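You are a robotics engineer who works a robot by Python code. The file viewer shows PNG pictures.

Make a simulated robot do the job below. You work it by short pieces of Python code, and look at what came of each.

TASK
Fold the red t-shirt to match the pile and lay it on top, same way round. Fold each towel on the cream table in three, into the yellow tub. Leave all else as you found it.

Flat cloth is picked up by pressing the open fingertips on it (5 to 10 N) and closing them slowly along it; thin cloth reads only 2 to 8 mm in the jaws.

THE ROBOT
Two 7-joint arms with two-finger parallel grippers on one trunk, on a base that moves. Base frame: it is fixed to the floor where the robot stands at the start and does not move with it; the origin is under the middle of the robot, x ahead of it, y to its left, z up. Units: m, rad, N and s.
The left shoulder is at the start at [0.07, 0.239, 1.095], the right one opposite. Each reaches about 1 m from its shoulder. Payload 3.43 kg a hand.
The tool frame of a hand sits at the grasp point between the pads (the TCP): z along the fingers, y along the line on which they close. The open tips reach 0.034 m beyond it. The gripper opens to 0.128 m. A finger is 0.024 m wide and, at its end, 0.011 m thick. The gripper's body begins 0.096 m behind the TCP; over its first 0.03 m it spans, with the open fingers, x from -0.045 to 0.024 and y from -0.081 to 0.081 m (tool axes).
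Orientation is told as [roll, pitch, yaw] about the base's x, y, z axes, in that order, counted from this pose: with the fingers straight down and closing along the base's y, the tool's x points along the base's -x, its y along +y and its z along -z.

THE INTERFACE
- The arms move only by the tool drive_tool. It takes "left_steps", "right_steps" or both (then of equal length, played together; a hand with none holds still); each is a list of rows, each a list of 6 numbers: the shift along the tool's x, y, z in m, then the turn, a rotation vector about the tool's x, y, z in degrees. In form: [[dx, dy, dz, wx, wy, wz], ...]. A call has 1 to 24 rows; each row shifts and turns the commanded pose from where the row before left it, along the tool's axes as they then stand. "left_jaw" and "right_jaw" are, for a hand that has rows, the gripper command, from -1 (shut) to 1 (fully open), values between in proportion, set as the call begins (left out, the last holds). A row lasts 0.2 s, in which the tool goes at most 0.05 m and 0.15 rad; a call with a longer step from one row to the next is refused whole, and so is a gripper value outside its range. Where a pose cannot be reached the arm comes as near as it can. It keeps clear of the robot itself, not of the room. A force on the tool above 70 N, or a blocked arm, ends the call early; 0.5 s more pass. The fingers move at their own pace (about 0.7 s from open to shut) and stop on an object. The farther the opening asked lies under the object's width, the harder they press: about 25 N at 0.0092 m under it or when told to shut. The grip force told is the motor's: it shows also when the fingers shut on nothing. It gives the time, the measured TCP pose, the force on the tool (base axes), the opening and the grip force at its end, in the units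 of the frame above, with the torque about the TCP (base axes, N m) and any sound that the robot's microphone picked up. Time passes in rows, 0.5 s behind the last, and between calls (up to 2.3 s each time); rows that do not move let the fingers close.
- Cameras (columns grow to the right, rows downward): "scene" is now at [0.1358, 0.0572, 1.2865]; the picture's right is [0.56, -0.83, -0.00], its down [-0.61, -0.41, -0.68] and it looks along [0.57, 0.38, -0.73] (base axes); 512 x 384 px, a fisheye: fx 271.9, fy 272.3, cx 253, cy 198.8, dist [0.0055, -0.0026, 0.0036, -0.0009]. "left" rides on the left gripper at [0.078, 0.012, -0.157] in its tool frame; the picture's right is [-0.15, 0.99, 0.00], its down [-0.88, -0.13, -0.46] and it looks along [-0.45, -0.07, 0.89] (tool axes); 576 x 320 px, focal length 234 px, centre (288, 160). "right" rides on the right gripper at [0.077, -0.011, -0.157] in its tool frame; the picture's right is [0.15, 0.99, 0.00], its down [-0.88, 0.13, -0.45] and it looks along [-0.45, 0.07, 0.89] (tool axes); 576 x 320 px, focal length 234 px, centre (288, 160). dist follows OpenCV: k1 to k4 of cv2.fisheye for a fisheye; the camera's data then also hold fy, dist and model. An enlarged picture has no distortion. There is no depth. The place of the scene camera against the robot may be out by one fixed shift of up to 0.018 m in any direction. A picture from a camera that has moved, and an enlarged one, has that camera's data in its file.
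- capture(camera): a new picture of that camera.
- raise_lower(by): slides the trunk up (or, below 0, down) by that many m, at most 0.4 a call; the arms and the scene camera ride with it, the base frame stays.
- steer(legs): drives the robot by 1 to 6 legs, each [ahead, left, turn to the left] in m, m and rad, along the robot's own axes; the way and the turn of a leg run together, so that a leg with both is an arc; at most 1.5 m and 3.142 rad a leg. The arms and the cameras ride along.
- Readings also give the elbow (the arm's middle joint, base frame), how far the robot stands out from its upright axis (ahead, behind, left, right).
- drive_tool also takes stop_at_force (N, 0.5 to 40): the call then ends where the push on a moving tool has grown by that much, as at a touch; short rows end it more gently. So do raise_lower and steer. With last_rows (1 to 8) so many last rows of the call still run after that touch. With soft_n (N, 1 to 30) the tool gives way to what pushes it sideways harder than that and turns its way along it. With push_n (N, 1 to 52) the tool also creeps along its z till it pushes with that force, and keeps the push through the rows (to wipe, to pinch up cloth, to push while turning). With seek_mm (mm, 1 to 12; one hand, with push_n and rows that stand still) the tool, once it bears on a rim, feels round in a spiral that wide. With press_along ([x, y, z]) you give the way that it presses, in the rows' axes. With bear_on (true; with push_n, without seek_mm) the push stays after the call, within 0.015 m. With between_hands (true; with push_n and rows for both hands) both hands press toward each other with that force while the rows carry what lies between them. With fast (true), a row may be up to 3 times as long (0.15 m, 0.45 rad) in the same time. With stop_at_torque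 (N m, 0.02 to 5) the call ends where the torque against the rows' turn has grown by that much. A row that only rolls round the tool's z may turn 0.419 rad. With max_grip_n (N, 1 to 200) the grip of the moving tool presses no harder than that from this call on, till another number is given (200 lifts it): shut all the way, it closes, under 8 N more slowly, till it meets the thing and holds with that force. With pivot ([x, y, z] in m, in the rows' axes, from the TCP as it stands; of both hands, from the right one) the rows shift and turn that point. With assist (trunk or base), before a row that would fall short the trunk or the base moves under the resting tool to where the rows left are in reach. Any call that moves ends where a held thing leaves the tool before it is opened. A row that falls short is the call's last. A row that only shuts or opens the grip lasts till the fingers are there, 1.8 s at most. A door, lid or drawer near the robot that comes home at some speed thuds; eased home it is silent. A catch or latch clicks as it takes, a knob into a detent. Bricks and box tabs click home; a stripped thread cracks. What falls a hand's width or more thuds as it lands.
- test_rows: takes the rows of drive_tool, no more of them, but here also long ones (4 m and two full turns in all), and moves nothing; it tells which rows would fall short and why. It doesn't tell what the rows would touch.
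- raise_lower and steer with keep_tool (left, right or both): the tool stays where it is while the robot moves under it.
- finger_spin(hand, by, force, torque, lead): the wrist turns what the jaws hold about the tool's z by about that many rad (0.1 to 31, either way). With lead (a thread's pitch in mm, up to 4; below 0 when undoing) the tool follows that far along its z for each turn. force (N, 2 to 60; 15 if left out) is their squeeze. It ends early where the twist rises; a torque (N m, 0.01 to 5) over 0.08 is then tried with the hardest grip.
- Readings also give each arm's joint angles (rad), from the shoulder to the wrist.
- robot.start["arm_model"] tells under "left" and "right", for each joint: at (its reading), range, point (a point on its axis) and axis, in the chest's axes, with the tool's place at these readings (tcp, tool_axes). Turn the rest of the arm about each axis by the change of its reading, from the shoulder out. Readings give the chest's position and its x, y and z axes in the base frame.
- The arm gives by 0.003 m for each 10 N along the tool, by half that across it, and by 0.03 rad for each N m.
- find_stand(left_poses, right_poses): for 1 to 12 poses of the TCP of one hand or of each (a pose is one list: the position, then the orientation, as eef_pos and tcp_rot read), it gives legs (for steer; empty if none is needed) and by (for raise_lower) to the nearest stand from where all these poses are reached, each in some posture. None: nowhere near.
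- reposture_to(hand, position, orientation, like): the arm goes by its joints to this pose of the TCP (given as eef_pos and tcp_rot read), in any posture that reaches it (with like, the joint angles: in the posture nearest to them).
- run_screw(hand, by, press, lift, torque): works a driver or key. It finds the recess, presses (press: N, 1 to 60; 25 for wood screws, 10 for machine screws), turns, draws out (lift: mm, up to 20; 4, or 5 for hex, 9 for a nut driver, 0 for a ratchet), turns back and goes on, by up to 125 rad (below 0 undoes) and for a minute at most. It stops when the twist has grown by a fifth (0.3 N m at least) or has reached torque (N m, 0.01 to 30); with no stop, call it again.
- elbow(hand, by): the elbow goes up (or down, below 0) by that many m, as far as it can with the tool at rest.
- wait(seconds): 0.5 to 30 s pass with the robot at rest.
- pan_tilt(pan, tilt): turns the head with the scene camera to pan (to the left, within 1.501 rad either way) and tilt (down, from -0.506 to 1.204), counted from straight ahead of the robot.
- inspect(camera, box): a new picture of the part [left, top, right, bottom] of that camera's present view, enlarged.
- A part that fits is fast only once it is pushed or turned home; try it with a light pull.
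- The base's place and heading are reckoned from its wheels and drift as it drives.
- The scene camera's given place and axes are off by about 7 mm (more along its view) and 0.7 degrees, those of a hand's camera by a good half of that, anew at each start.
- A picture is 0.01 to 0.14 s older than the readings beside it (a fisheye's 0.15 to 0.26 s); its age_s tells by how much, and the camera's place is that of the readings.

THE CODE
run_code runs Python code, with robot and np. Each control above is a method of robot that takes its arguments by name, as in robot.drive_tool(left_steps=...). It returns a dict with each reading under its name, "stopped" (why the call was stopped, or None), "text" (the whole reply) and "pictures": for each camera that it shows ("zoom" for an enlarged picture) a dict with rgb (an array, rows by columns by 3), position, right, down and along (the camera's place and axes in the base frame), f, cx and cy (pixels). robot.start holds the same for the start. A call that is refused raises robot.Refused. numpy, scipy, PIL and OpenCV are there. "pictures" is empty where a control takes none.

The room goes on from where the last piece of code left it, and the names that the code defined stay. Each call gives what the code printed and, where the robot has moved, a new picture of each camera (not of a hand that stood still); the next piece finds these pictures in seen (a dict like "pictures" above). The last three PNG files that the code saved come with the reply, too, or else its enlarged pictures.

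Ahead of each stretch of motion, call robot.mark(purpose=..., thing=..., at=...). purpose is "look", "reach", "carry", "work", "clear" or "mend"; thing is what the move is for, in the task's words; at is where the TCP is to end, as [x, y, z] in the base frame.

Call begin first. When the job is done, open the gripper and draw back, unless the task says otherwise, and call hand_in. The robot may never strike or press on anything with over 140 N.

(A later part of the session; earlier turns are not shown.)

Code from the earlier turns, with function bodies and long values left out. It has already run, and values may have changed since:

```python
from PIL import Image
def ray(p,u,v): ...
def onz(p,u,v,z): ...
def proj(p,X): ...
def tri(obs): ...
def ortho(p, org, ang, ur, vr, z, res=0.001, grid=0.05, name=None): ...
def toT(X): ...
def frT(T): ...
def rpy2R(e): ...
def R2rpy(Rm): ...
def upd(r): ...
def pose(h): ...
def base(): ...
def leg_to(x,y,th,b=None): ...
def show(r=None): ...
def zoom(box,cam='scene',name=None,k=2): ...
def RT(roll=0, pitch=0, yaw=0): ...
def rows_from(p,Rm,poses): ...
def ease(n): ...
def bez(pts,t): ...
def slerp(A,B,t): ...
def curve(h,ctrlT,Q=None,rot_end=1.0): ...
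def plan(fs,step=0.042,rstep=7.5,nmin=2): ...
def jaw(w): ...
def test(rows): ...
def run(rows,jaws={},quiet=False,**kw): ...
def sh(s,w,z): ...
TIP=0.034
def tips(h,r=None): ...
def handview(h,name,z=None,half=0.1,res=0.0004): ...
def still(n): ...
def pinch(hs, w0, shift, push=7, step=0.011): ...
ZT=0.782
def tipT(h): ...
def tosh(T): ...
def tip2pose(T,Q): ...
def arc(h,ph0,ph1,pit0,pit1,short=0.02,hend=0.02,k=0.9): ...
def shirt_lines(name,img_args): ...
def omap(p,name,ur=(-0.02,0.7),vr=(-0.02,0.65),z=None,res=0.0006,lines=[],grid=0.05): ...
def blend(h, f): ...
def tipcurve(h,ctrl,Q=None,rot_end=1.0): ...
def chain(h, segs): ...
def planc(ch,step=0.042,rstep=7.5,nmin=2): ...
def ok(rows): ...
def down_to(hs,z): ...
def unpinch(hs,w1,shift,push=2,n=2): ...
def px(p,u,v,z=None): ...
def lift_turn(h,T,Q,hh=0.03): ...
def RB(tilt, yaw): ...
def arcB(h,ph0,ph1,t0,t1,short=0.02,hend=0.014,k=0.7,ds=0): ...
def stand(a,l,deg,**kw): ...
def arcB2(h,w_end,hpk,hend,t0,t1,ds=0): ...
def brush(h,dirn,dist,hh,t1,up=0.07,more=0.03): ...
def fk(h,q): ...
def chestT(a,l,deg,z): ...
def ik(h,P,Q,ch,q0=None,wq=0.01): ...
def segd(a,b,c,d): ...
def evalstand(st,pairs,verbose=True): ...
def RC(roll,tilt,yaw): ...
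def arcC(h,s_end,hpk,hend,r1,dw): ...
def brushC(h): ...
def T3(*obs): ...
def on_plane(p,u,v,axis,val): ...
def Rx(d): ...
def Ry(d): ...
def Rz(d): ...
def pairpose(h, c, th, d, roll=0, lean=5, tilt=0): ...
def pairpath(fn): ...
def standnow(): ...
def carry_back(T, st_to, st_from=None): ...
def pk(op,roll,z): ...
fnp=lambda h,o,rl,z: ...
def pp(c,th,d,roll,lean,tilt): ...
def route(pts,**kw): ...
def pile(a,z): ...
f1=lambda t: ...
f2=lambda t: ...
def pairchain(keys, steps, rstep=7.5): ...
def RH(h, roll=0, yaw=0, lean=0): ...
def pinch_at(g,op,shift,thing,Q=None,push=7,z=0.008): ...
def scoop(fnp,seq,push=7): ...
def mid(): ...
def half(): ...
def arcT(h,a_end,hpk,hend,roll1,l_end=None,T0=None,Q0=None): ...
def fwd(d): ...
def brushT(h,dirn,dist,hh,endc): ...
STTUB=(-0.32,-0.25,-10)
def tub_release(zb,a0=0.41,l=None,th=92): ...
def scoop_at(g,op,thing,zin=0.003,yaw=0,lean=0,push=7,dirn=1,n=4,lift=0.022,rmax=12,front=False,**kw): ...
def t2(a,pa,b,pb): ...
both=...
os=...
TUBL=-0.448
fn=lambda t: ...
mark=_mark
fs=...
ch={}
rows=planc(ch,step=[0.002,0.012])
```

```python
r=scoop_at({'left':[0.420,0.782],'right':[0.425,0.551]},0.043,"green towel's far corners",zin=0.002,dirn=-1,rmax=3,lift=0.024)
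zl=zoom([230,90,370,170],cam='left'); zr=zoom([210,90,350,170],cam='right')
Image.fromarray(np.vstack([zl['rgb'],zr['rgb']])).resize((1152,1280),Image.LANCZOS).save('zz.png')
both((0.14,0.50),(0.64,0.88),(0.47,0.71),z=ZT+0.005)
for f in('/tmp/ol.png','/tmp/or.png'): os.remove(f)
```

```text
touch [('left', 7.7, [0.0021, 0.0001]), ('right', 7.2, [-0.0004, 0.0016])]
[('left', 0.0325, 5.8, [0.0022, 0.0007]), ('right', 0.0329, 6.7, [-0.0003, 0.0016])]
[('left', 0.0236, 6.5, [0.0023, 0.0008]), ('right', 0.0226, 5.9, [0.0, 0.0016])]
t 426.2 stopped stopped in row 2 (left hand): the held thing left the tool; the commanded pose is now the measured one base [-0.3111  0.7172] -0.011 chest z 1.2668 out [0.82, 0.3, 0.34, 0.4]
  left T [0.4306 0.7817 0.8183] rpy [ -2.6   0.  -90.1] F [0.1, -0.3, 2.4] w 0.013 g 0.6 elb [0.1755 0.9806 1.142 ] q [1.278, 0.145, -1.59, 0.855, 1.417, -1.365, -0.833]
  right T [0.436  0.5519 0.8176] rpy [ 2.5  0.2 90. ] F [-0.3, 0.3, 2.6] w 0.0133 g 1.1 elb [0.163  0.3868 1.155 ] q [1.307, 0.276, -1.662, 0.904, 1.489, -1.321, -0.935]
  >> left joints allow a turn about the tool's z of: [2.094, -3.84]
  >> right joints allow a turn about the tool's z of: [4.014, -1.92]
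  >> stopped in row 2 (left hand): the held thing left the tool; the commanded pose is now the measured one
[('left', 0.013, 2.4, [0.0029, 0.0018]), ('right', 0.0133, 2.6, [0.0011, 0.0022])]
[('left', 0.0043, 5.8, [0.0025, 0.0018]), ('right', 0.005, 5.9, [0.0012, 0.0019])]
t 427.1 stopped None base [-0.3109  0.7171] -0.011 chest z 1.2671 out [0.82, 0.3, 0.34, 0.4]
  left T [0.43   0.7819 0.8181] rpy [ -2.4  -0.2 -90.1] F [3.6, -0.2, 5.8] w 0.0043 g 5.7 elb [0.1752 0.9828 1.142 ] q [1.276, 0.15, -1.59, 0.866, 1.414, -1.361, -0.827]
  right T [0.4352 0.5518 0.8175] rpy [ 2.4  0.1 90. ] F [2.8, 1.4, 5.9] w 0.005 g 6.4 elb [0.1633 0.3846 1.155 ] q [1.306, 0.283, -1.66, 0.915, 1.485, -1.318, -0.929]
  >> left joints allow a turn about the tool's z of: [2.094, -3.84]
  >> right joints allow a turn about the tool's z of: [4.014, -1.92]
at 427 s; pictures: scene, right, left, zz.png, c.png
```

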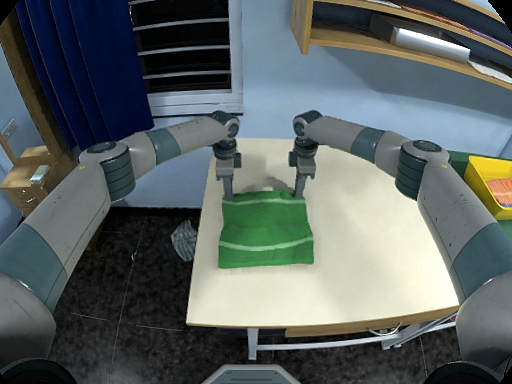

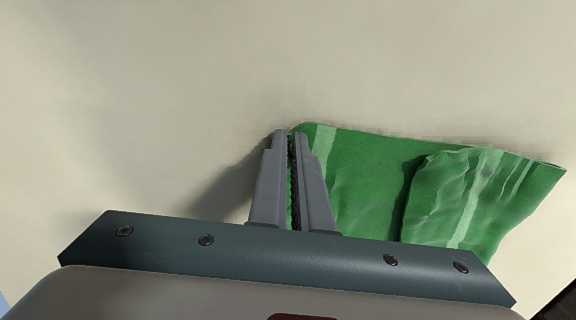

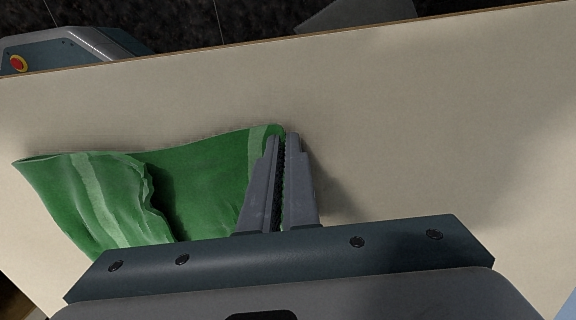

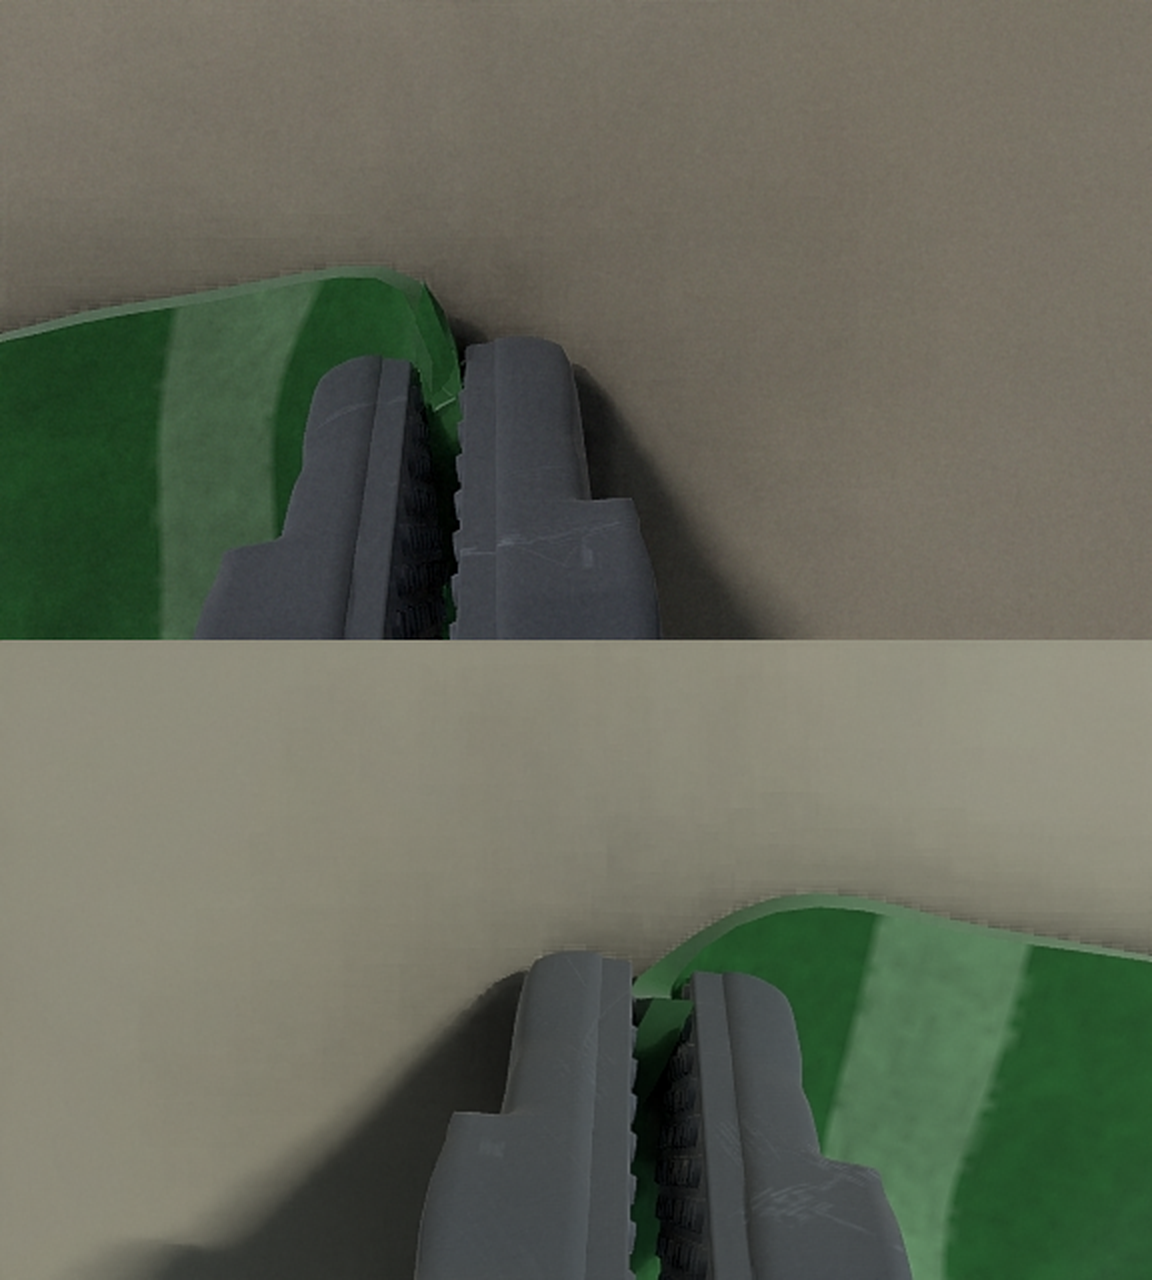

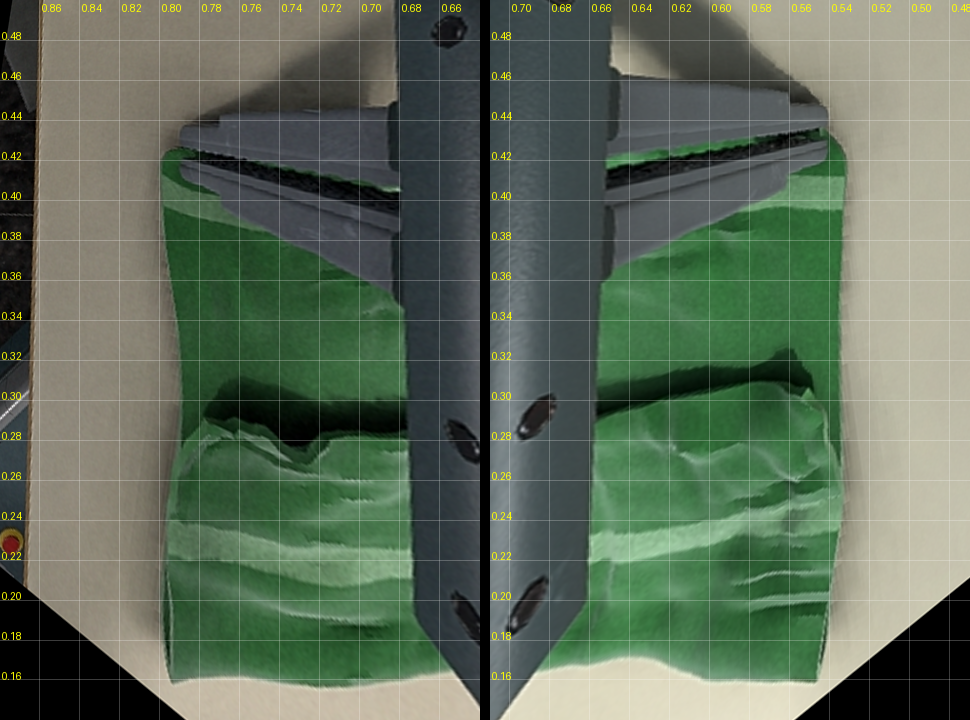

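```python
fs={'left':arcT('left',0.198,0.075,0.023,-15,0.779),'right':arcT('right',0.203,0.075,0.023,-15,0.554)}
rows=plan(fs,step=0.028)
print(len(rows['left']))
if ok(rows):
    mark("work","green towel (second fold)",[0.189,0.779,ZT+0.056])
    r=run(rows)
    z=zoom([190,170,340,310],name='z.png',k=2)
    both((0.1,0.40),(0.64,0.88),(0.47,0.71),z=ZT+0.010)
    for f in('/tmp/ol.png','/tmp/or.png'): os.remove(f)
    zl=zoom([220,80,420,190],cam='left'); zr=zoom([160,80,360,190],cam='right')
    Image.fromarray(np.vstack([zl['rgb'],zr['rgb']])).resize((1152,1280),Image.LANCZOS).save('zz.png')
```

```text
18
t 432.0 stopped None base [-0.3111  0.7172] -0.011 chest z 1.2674 out [0.54, 0.3, 0.47, 0.56]
  left T [0.1873 0.779  0.8352] rpy [ 14.5   0.3 -90. ] F [0.1, 0.0, 1.0] w 0.004 g 4.3 elb [0.1379 1.1118 1.121 ] q [1.208, 0.456, -1.749, 2.086, 0.862, -1.491, 0.155]
  right T [0.1919 0.5536 0.8346] rpy [-14.8   0.1  90.1] F [0.6, 0.5, 0.7] w 0.0047 g 6.0 elb [0.0891 0.2292 1.15  ] q [1.253, 0.677, -1.808, 2.154, 0.846, -1.361, 0.03]
  >> left joints allow a turn about the tool's z of: [3.665, -3.491]
  >> right joints allow a turn about the tool's z of: [3.84, -3.491]
at 432 s; pictures: scene, right, left, z.png, c.png, zz.png
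```

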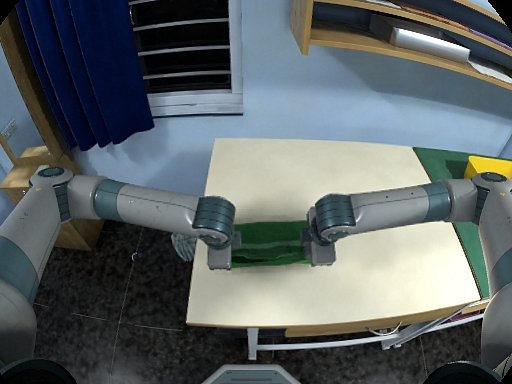

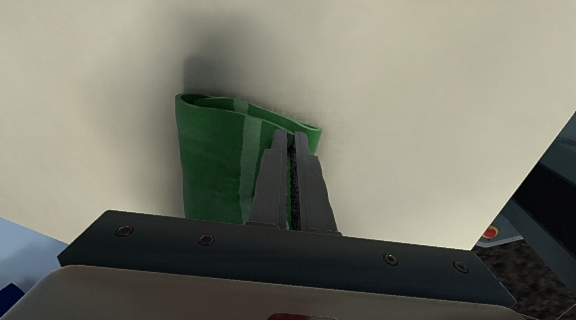

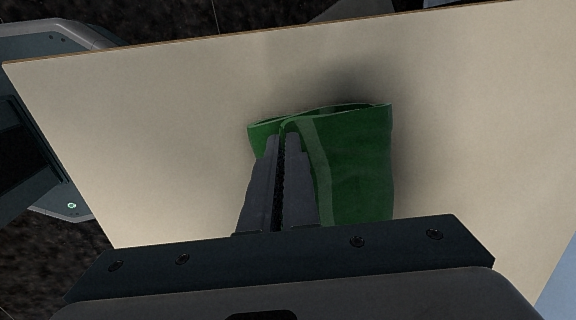

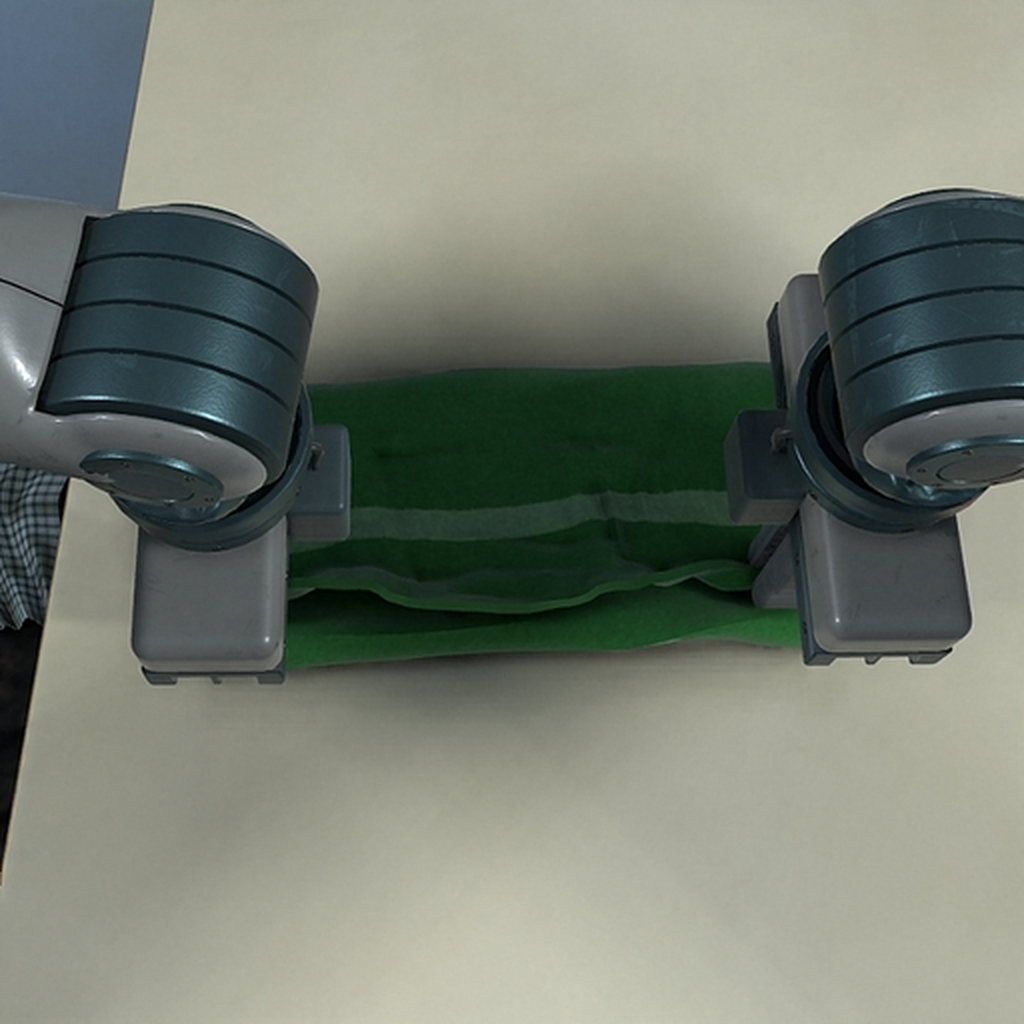

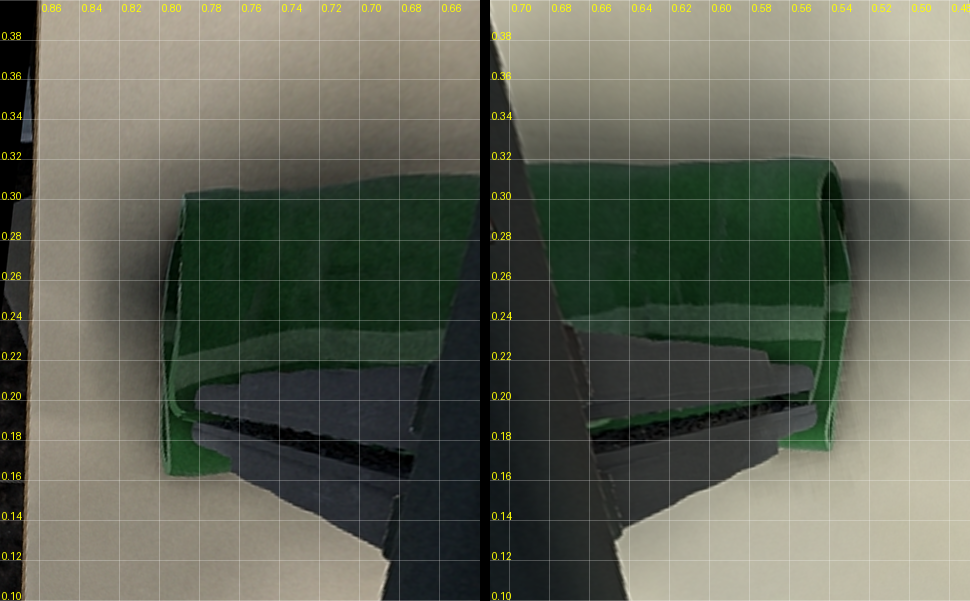

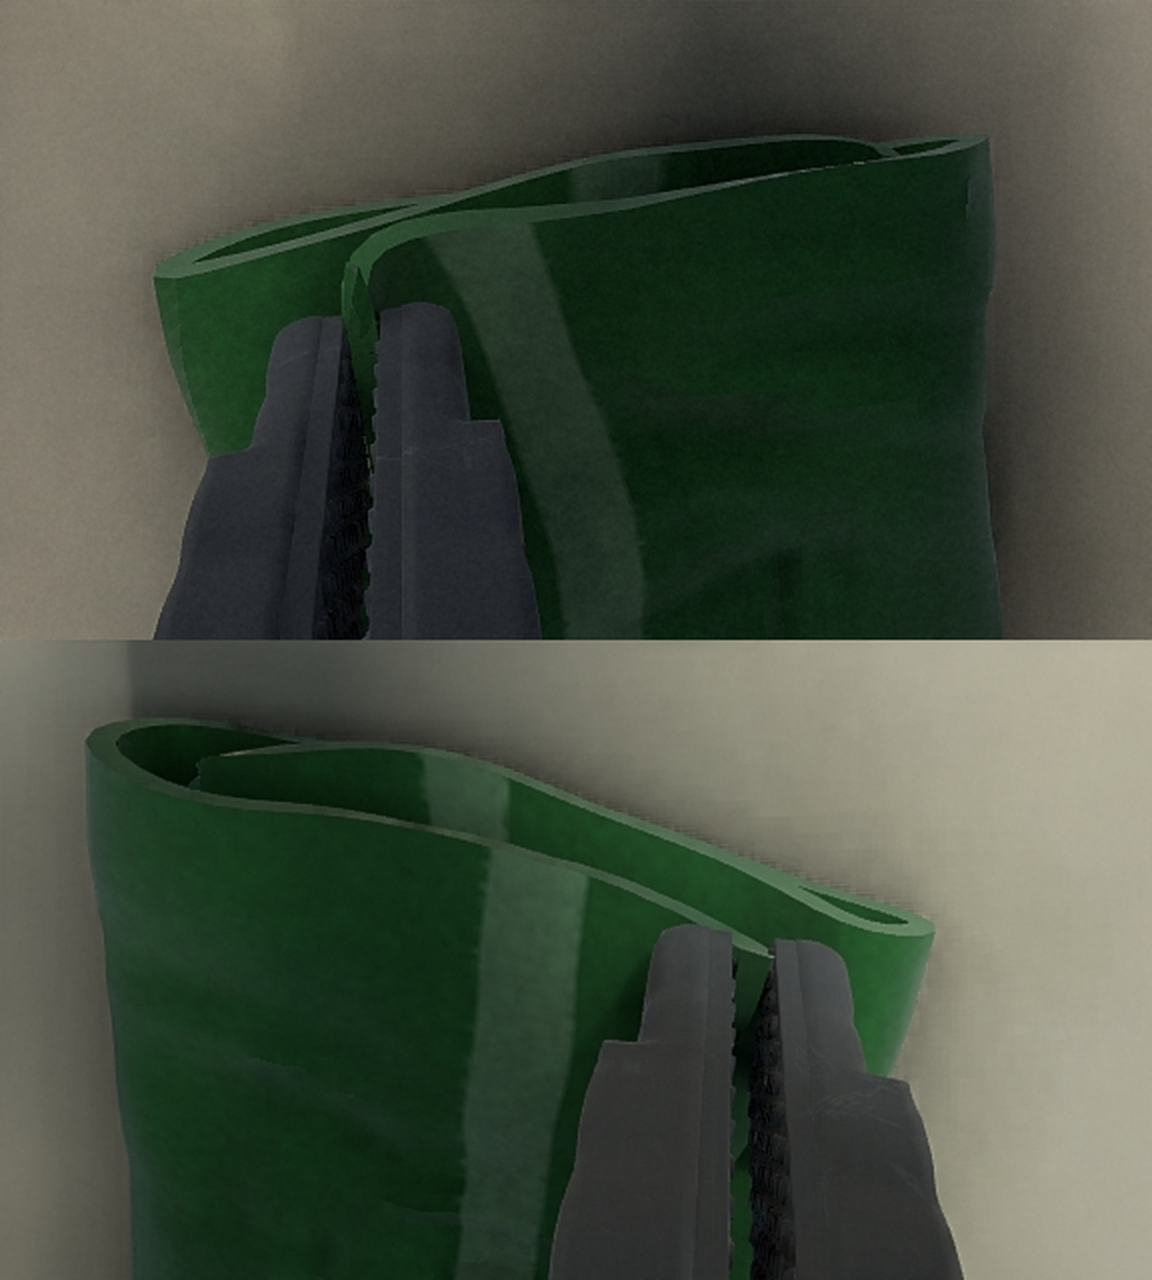

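```python
rows=plan({'right':tipcurve('right',[tipT('right')+[-0.011,-0.004,0]])},step=0.012)
r=run(rows,quiet=True)
E={'left':[0.165,0.774],'right':[0.168,0.563]}
ch={}
for h in E:
    T=tipT(h)
    ch[h]=chain(h,[([T+[-0.004,0,0.001]],RH(h,-11)),([[T[0]-0.02,T[1],ZT+0.019],[T[0]-0.042,T[1],ZT+0.019]],RH(h,0)),([[T[0]-0.056,T[1],ZT+0.024],[0.148,E[h][1],ZT+0.046],E[h]+[ZT+0.046]],RH(h,0))])
rows=planc(ch,step=[0.002,0.012,0.018])
print(len(rows['left']))
if ok(rows):
    mark("clear","green towel (let go of the second fold)",[0.165,0.774,ZT+0.08])
    r=run(rows,{'left':0.03,'right':0.03})
    z=zoom([200,190,330,290],name='z.png',k=2)
    both((0.1,0.36),(0.64,0.88),(0.47,0.71),z=ZT+0.010)
    for f in('/tmp/ol.png','/tmp/or.png'): os.remove(f)
    zl=zoom([230,70,450,220],cam='left'); zr=zoom([130,70,350,220],cam='right')
    Image.fromarray(np.vstack([zl['rgb'],zr['rgb']])).resize((1152,1280),Image.LANCZOS).save('zz.png')
```

```text
10
t 435.2 stopped None base [-0.311   0.7171] -0.011 chest z 1.2675 out [0.54, 0.3, 0.46, 0.55]
  left T [0.1642 0.774  0.8622] rpy [  0.5   0.1 -90.1] F [-0.2, -0.3, 0.3] w 0.0301 g 0.2 elb [0.1458 1.1101 1.14  ] q [1.255, 0.452, -1.676, 2.035, 1.194, -1.489, 0.056]
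  right T [0.1672 0.563  0.8623] rpy [ 0.  -0.1 90. ] F [0.0, -0.1, -0.2] w 0.0298 g 0.1 elb [0.1028 0.2383 1.174 ] q [1.325, 0.654, -1.759, 2.098, 1.222, -1.381, -0.086]
  >> left joints allow a turn about the tool's z of: [3.142, -3.142]
  >> right joints allow a turn about the tool's z of: [3.316, -2.967]
at 435 s; pictures: scene, right, left, z.png, c.png, zz.png
```

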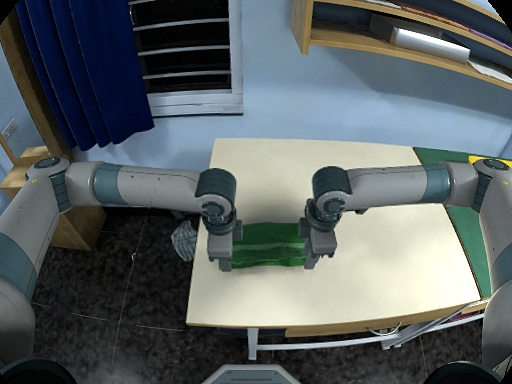

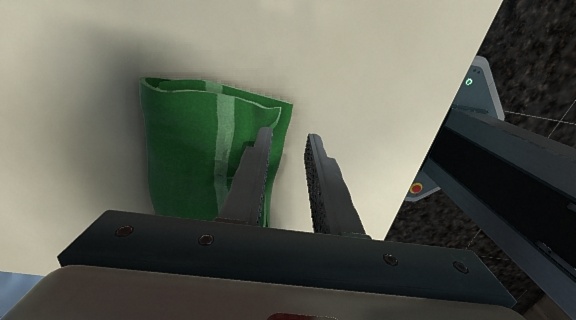

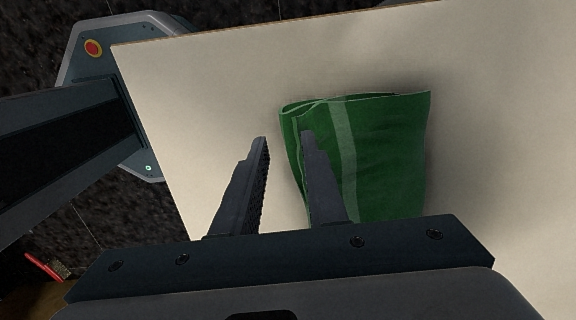

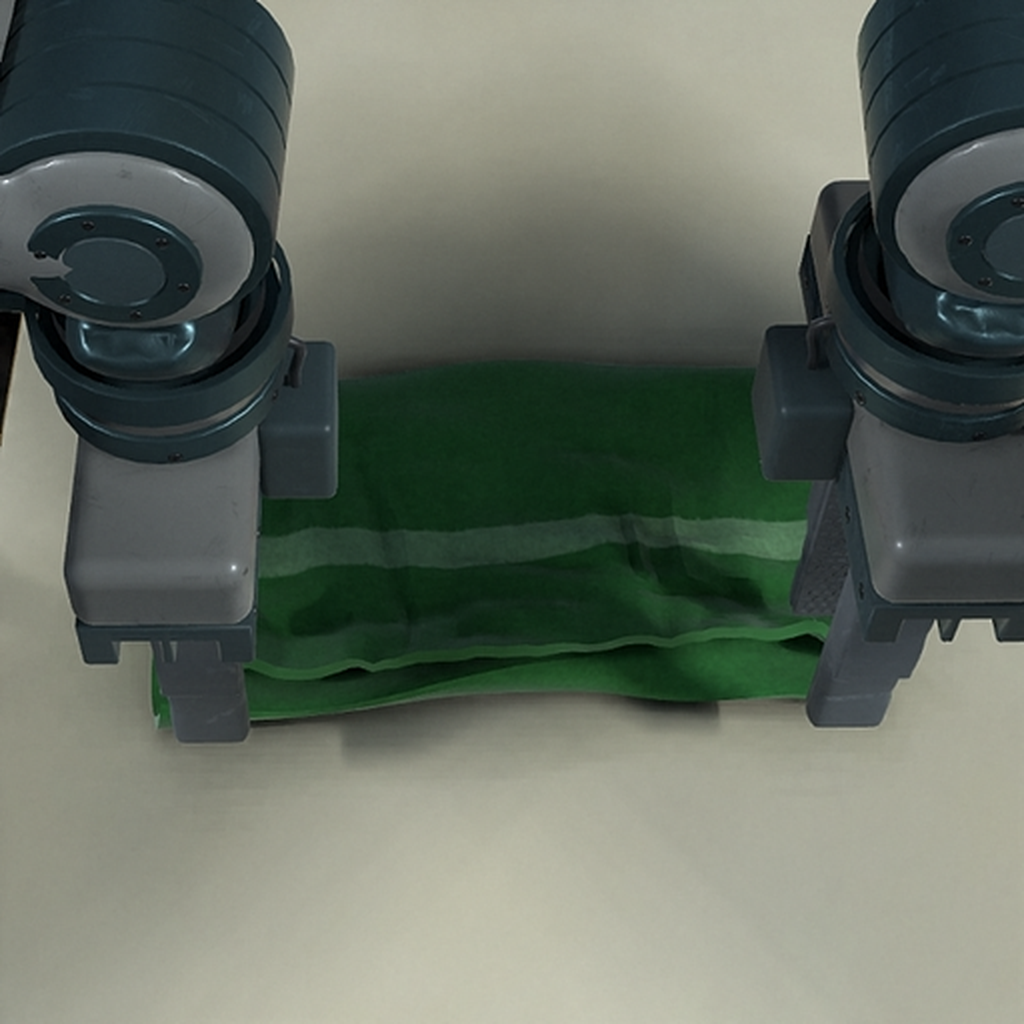

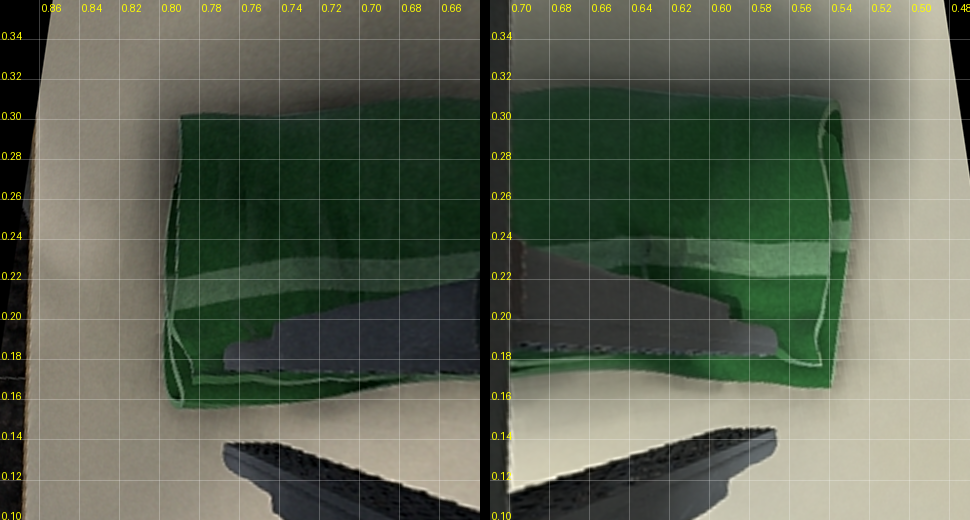

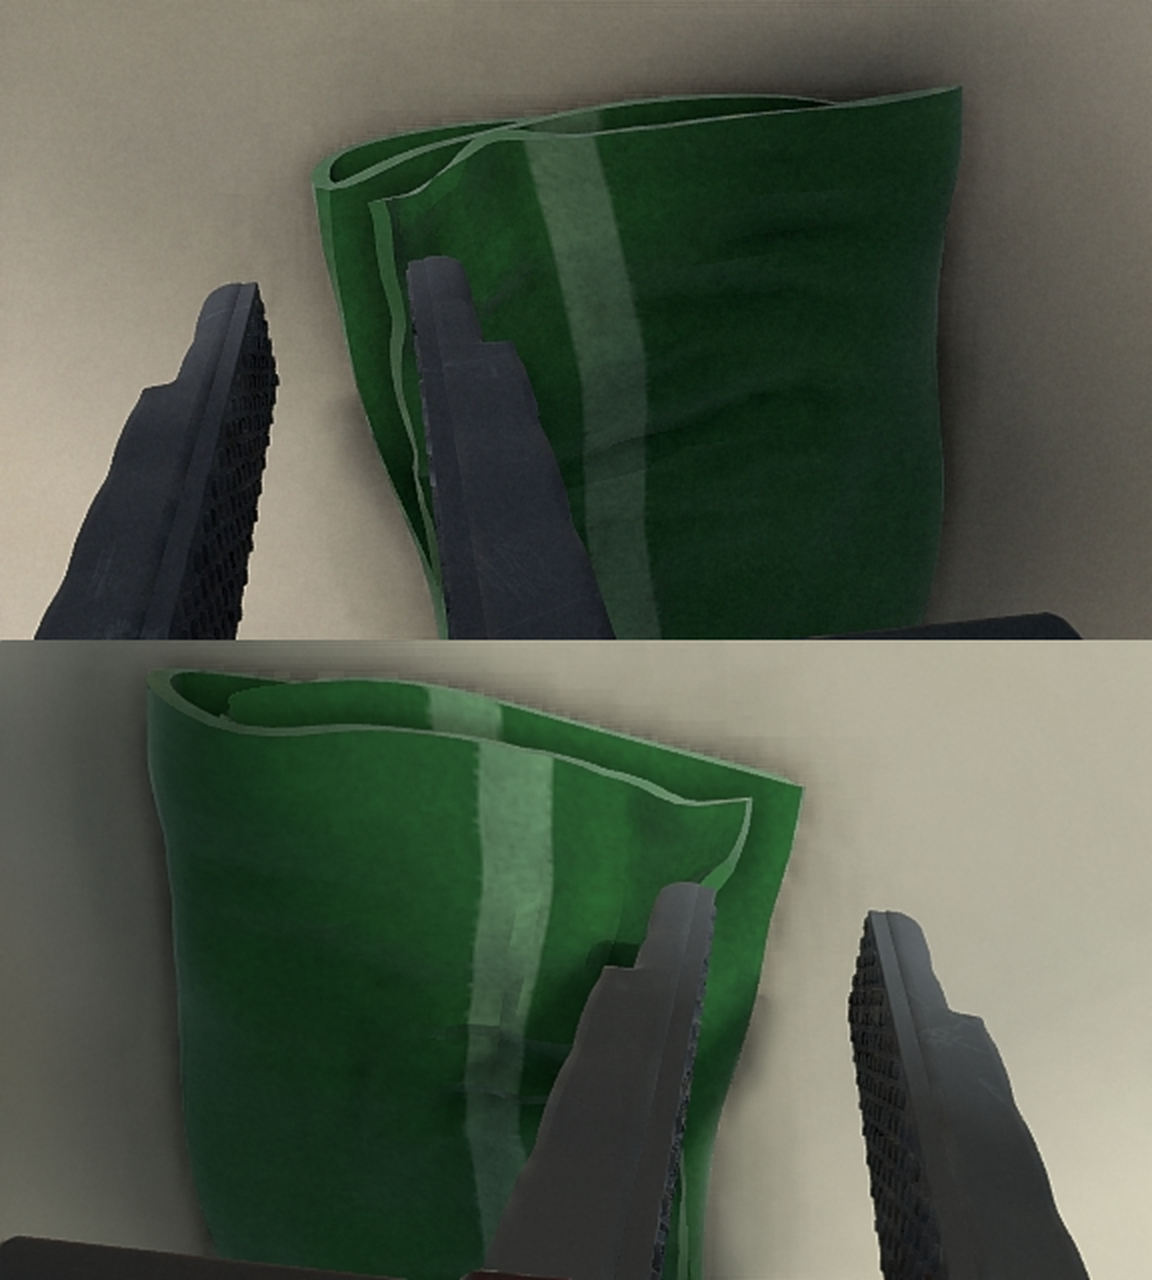

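```python
r=scoop_at({'left':[0.203,0.773],'right':[0.210,0.563]},0.052,"folded green towel",zin=0.0062,dirn=1,rmax=14,n=5,lift=0.032)
z=zoom([200,190,330,290],name='z.png',k=2)
both((0.1,0.36),(0.64,0.88),(0.47,0.71),z=ZT+0.010)
for f in('/tmp/ol.png','/tmp/or.png'): os.remove(f)
zl=zoom([230,70,430,200],cam='left'); zr=zoom([150,70,350,200],cam='right')
Image.fromarray(np.vstack([zl['rgb'],zr['rgb']])).resize((1152,1280),Image.LANCZOS).save('zz.png')
```

```text
touch [('left', 6.0, [0.0031, 0.009]), ('right', 5.3, [0.0081, 0.0015])]
[('left', 0.0415, 5.5, [0.0031, 0.0091]), ('right', 0.0412, 5.8, [0.0076, 0.0014])]
[('left', 0.0322, 6.3, [0.0033, 0.0092]), ('right', 0.0304, 6.0, [0.0078, 0.0019])]
[('left', 0.0232, 5.7, [0.0035, 0.0096]), ('right', 0.0232, 6.1, [0.008, 0.0018])]
[('left', 0.0158, 6.2, [0.0036, 0.0098]), ('right', 0.0164, 6.4, [0.0087, 0.0022])]
[('left', 0.0081, 10.8, [0.0074, 0.012]), ('right', 0.0077, 10.4, [0.0118, 0.0071])]
t 443.0 stopped None base [-0.3109  0.7171] -0.011 chest z 1.2676 out [0.55, 0.3, 0.46, 0.55]
  left T [0.1905 0.7706 0.8247] rpy [ 13.9  -0.6 -89.8] F [-1.1, -2.5, 10.8] w 0.0081 g 17.4 elb [0.1372 1.1067 1.113 ] q [1.189, 0.445, -1.745, 2.044, 0.86, -1.459, 0.138]
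  right T [0.1982 0.5613 0.8244] rpy [-14.5   0.3  90. ] F [0.4, -2.7, 10.4] w 0.0077 g 22.3 elb [0.094  0.2402 1.142 ] q [1.237, 0.648, -1.805, 2.107, 0.848, -1.353, 0.016]
  >> left joints allow a turn about the tool's z of: [3.665, -3.665]
  >> right joints allow a turn about the tool's z of: [4.014, -3.491]
at 443 s; pictures: scene, right, left, z.png, c.png, zz.png
```

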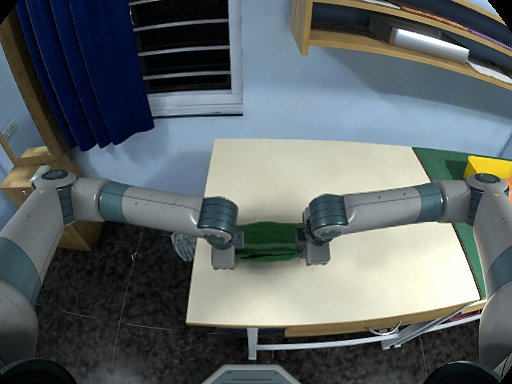

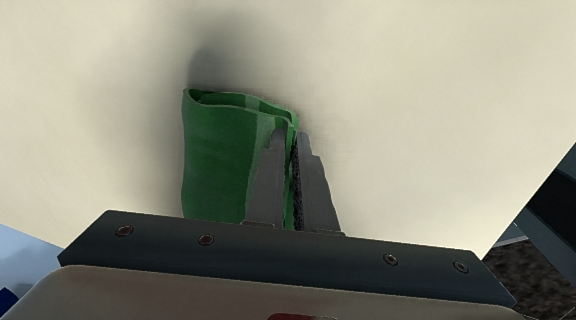

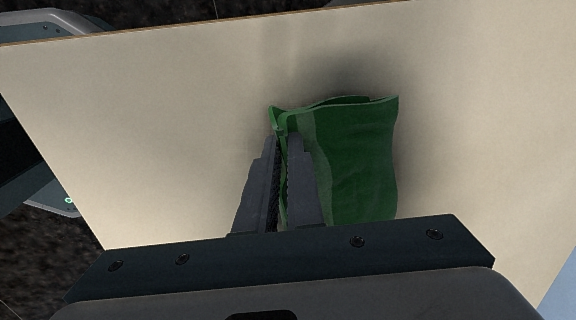

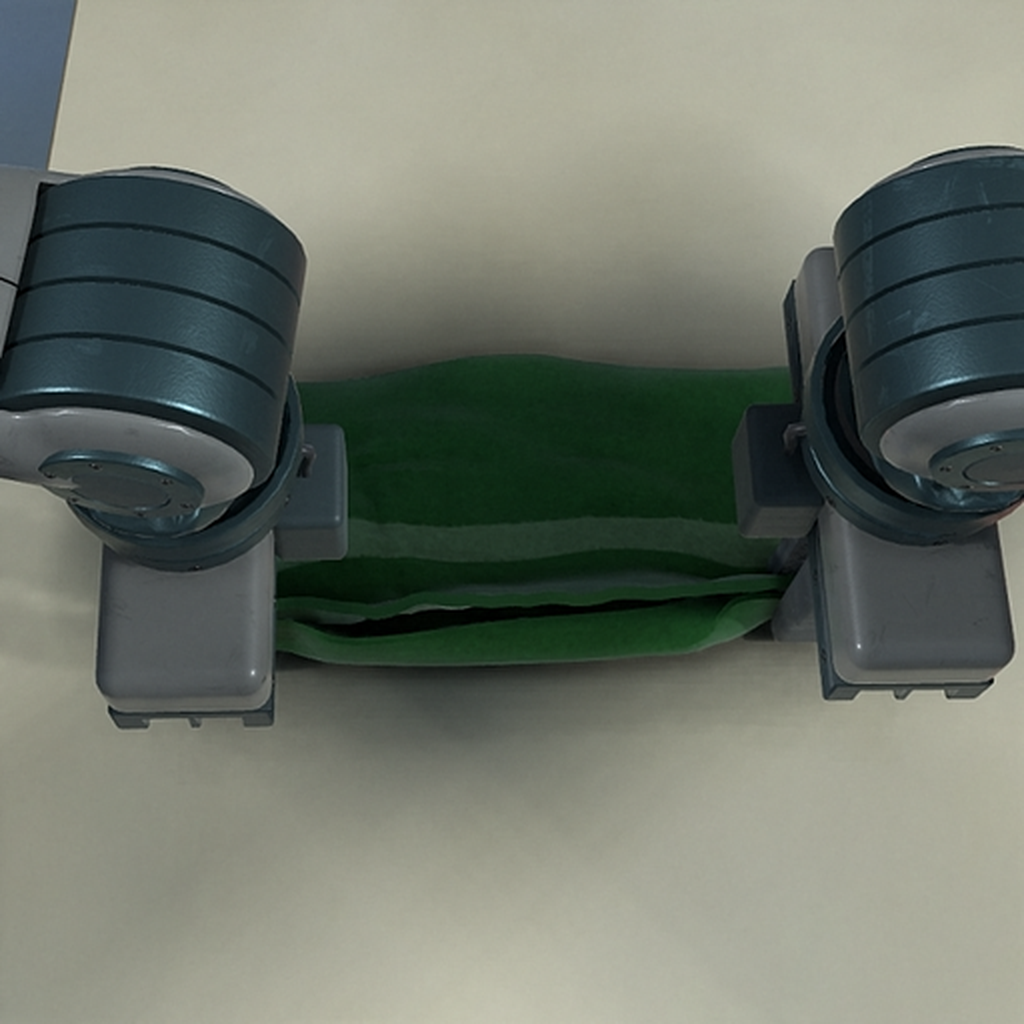

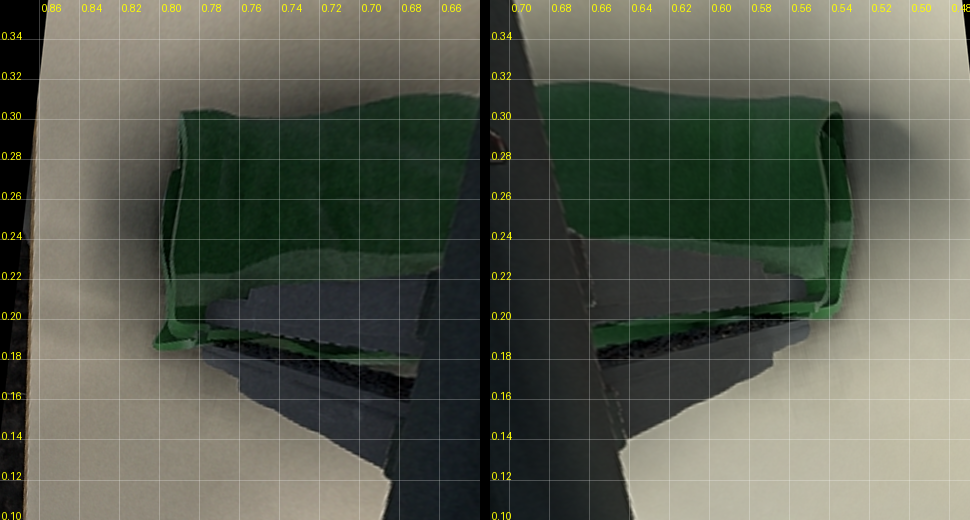

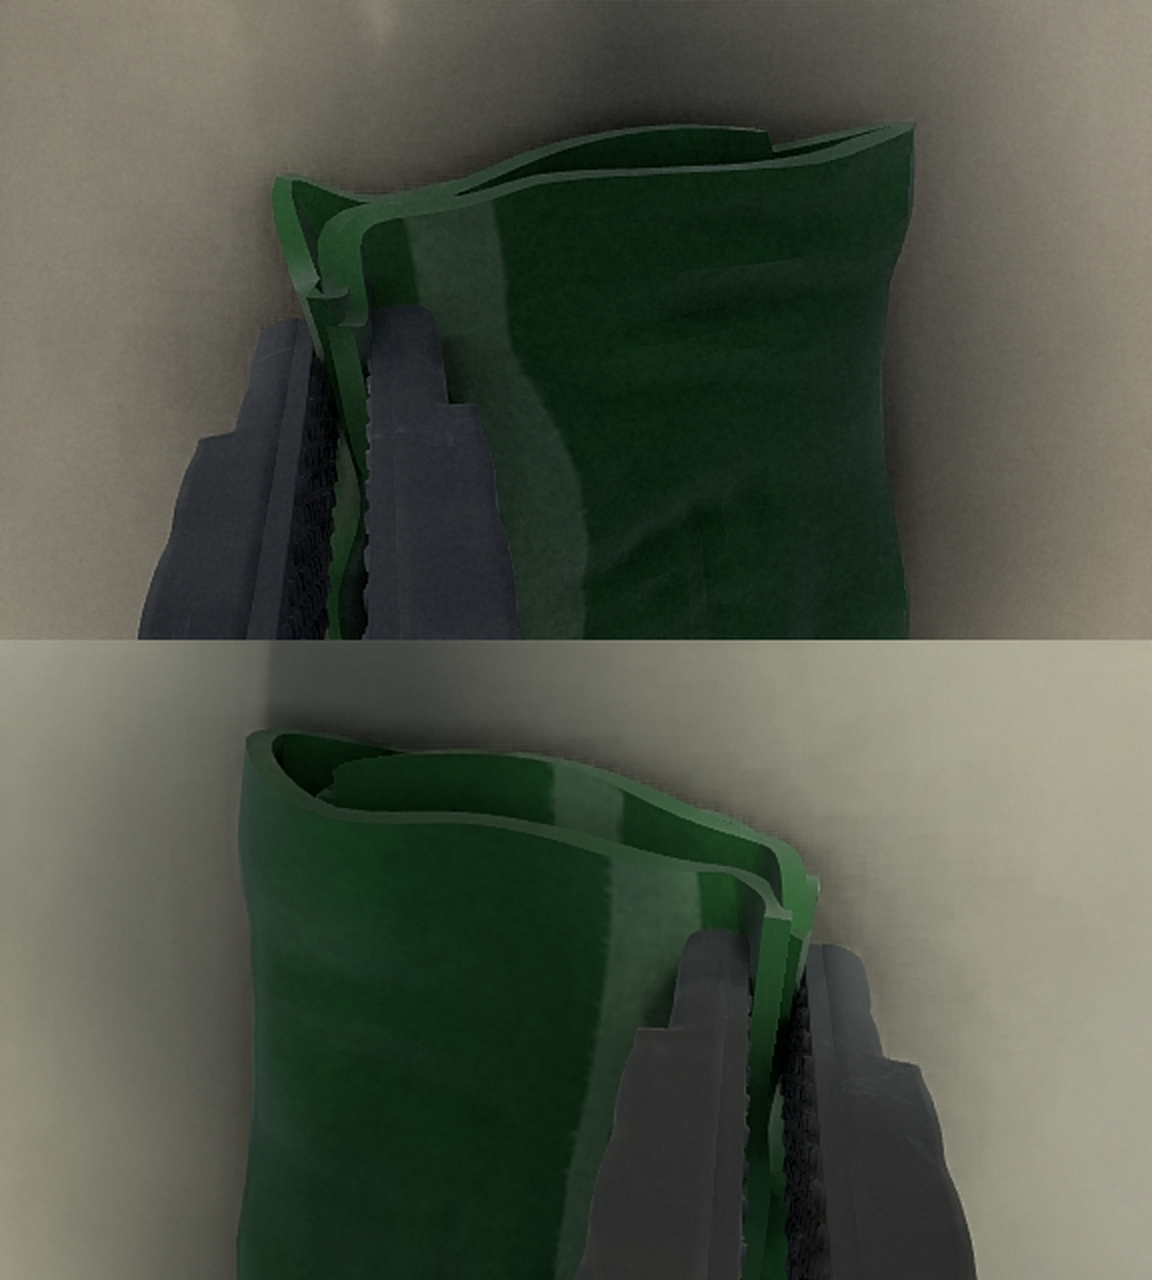

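```python
c0=mid(); d0=half(); C=carry_back([0.42,TUBL,1.05],STTUB); print(c0,d0,C)
ctrl=[c0,c0+[0.04,0,0.07],[0.335,0.655,1.02],C]
th1=93-STTUB[2]+standnow()[2]
fn=lambda t:(bez(ctrl,t),92+(th1-92)*t*t,d0+0.002*t,-14-6*t,0,0)
rows=plan(pairpath(fn),step=0.035)
print(len(rows['left']))
if ok(rows):
    mark("carry","folded green towel to the yellow tub",[0.385,TUBL+0.105,0.875])
    r=run(rows)
    if not r['stopped'] and r['left_grip_width']>0.004 and r['right_grip_width']>0.004:
        r=route([(-0.338,0.22,-4),STTUB])
        z=zoom([170,90,350,240],name='z.png',k=2)
        pl,pr=both((0.26,0.62),(-0.52,-0.22),(-0.68,-0.38),z=0.818,res=0.0006)
        for f in('/tmp/ol.png','/tmp/or.png'): os.remove(f)
        omap(z,'o.png',ur=(0.24,0.62),vr=(-0.68,-0.20),res=0.0005,grid=0.02,z=0.818)
        print(mid(),half(),tipT('left'),tipT('right'))
```

```text
[0.2027 0.6657 0.7916] 0.10466346201853784 [0.4515 0.6422 1.05  ]
16
t 446.8 stopped None base [-0.311   0.7171] -0.011 chest z 1.2666 out [0.81, 0.3, 0.39, 0.51]
  left T [0.4183 0.7444 1.0773] rpy [ 20.2   0.4 -77.8] F [0.1, 0.5, 0.9] w 0.0077 g 17.0 elb [0.1876 1.0314 1.28  ] q [1.597, 0.264, -1.515, 1.475, 1.236, -1.59, -0.147]
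  right T [0.4643 0.5361 1.0767] rpy [-20.   -0.2 102.3] F [-0.1, 0.8, 0.1] w 0.0074 g 21.5 elb [0.1395 0.2807 1.291 ] q [1.634, 0.541, -1.581, 1.435, 1.398, -1.323, -0.878]
  >> left joints allow a turn about the tool's z of: [2.793, -3.316]
  >> right joints allow a turn about the tool's z of: [4.014, -2.094]
t 452.6 stopped None base [-0.3231 -0.2435] -0.185 chest z 1.2666 out [0.81, 0.3, 0.39, 0.51]
  left T [ 0.3976 -0.3417  1.077 ] rpy [ 20.1   0.4 -87.1] F [0.1, 0.7, 0.3] w 0.0077 g 16.9 elb [ 0.2186 -0.02    1.28  ] q [1.597, 0.264, -1.515, 1.471, 1.236, -1.592, -0.147]
  right T [ 0.4074 -0.5555  1.0764] rpy [-19.9  -0.3  92.8] F [0.4, 1.1, -0.1] w 0.0074 g 21.4 elb [ 0.0438 -0.7518  1.291 ] q [1.634, 0.541, -1.58, 1.431, 1.403, -1.323, -0.887]
[ 0.4141 -0.4478  1.0448] 0.10705993874365338 [ 0.4093 -0.3409  1.0451] [ 0.4189 -0.5548  1.0444]
at 453 s; pictures: scene, right, left, z.png, c.png, o.png
```

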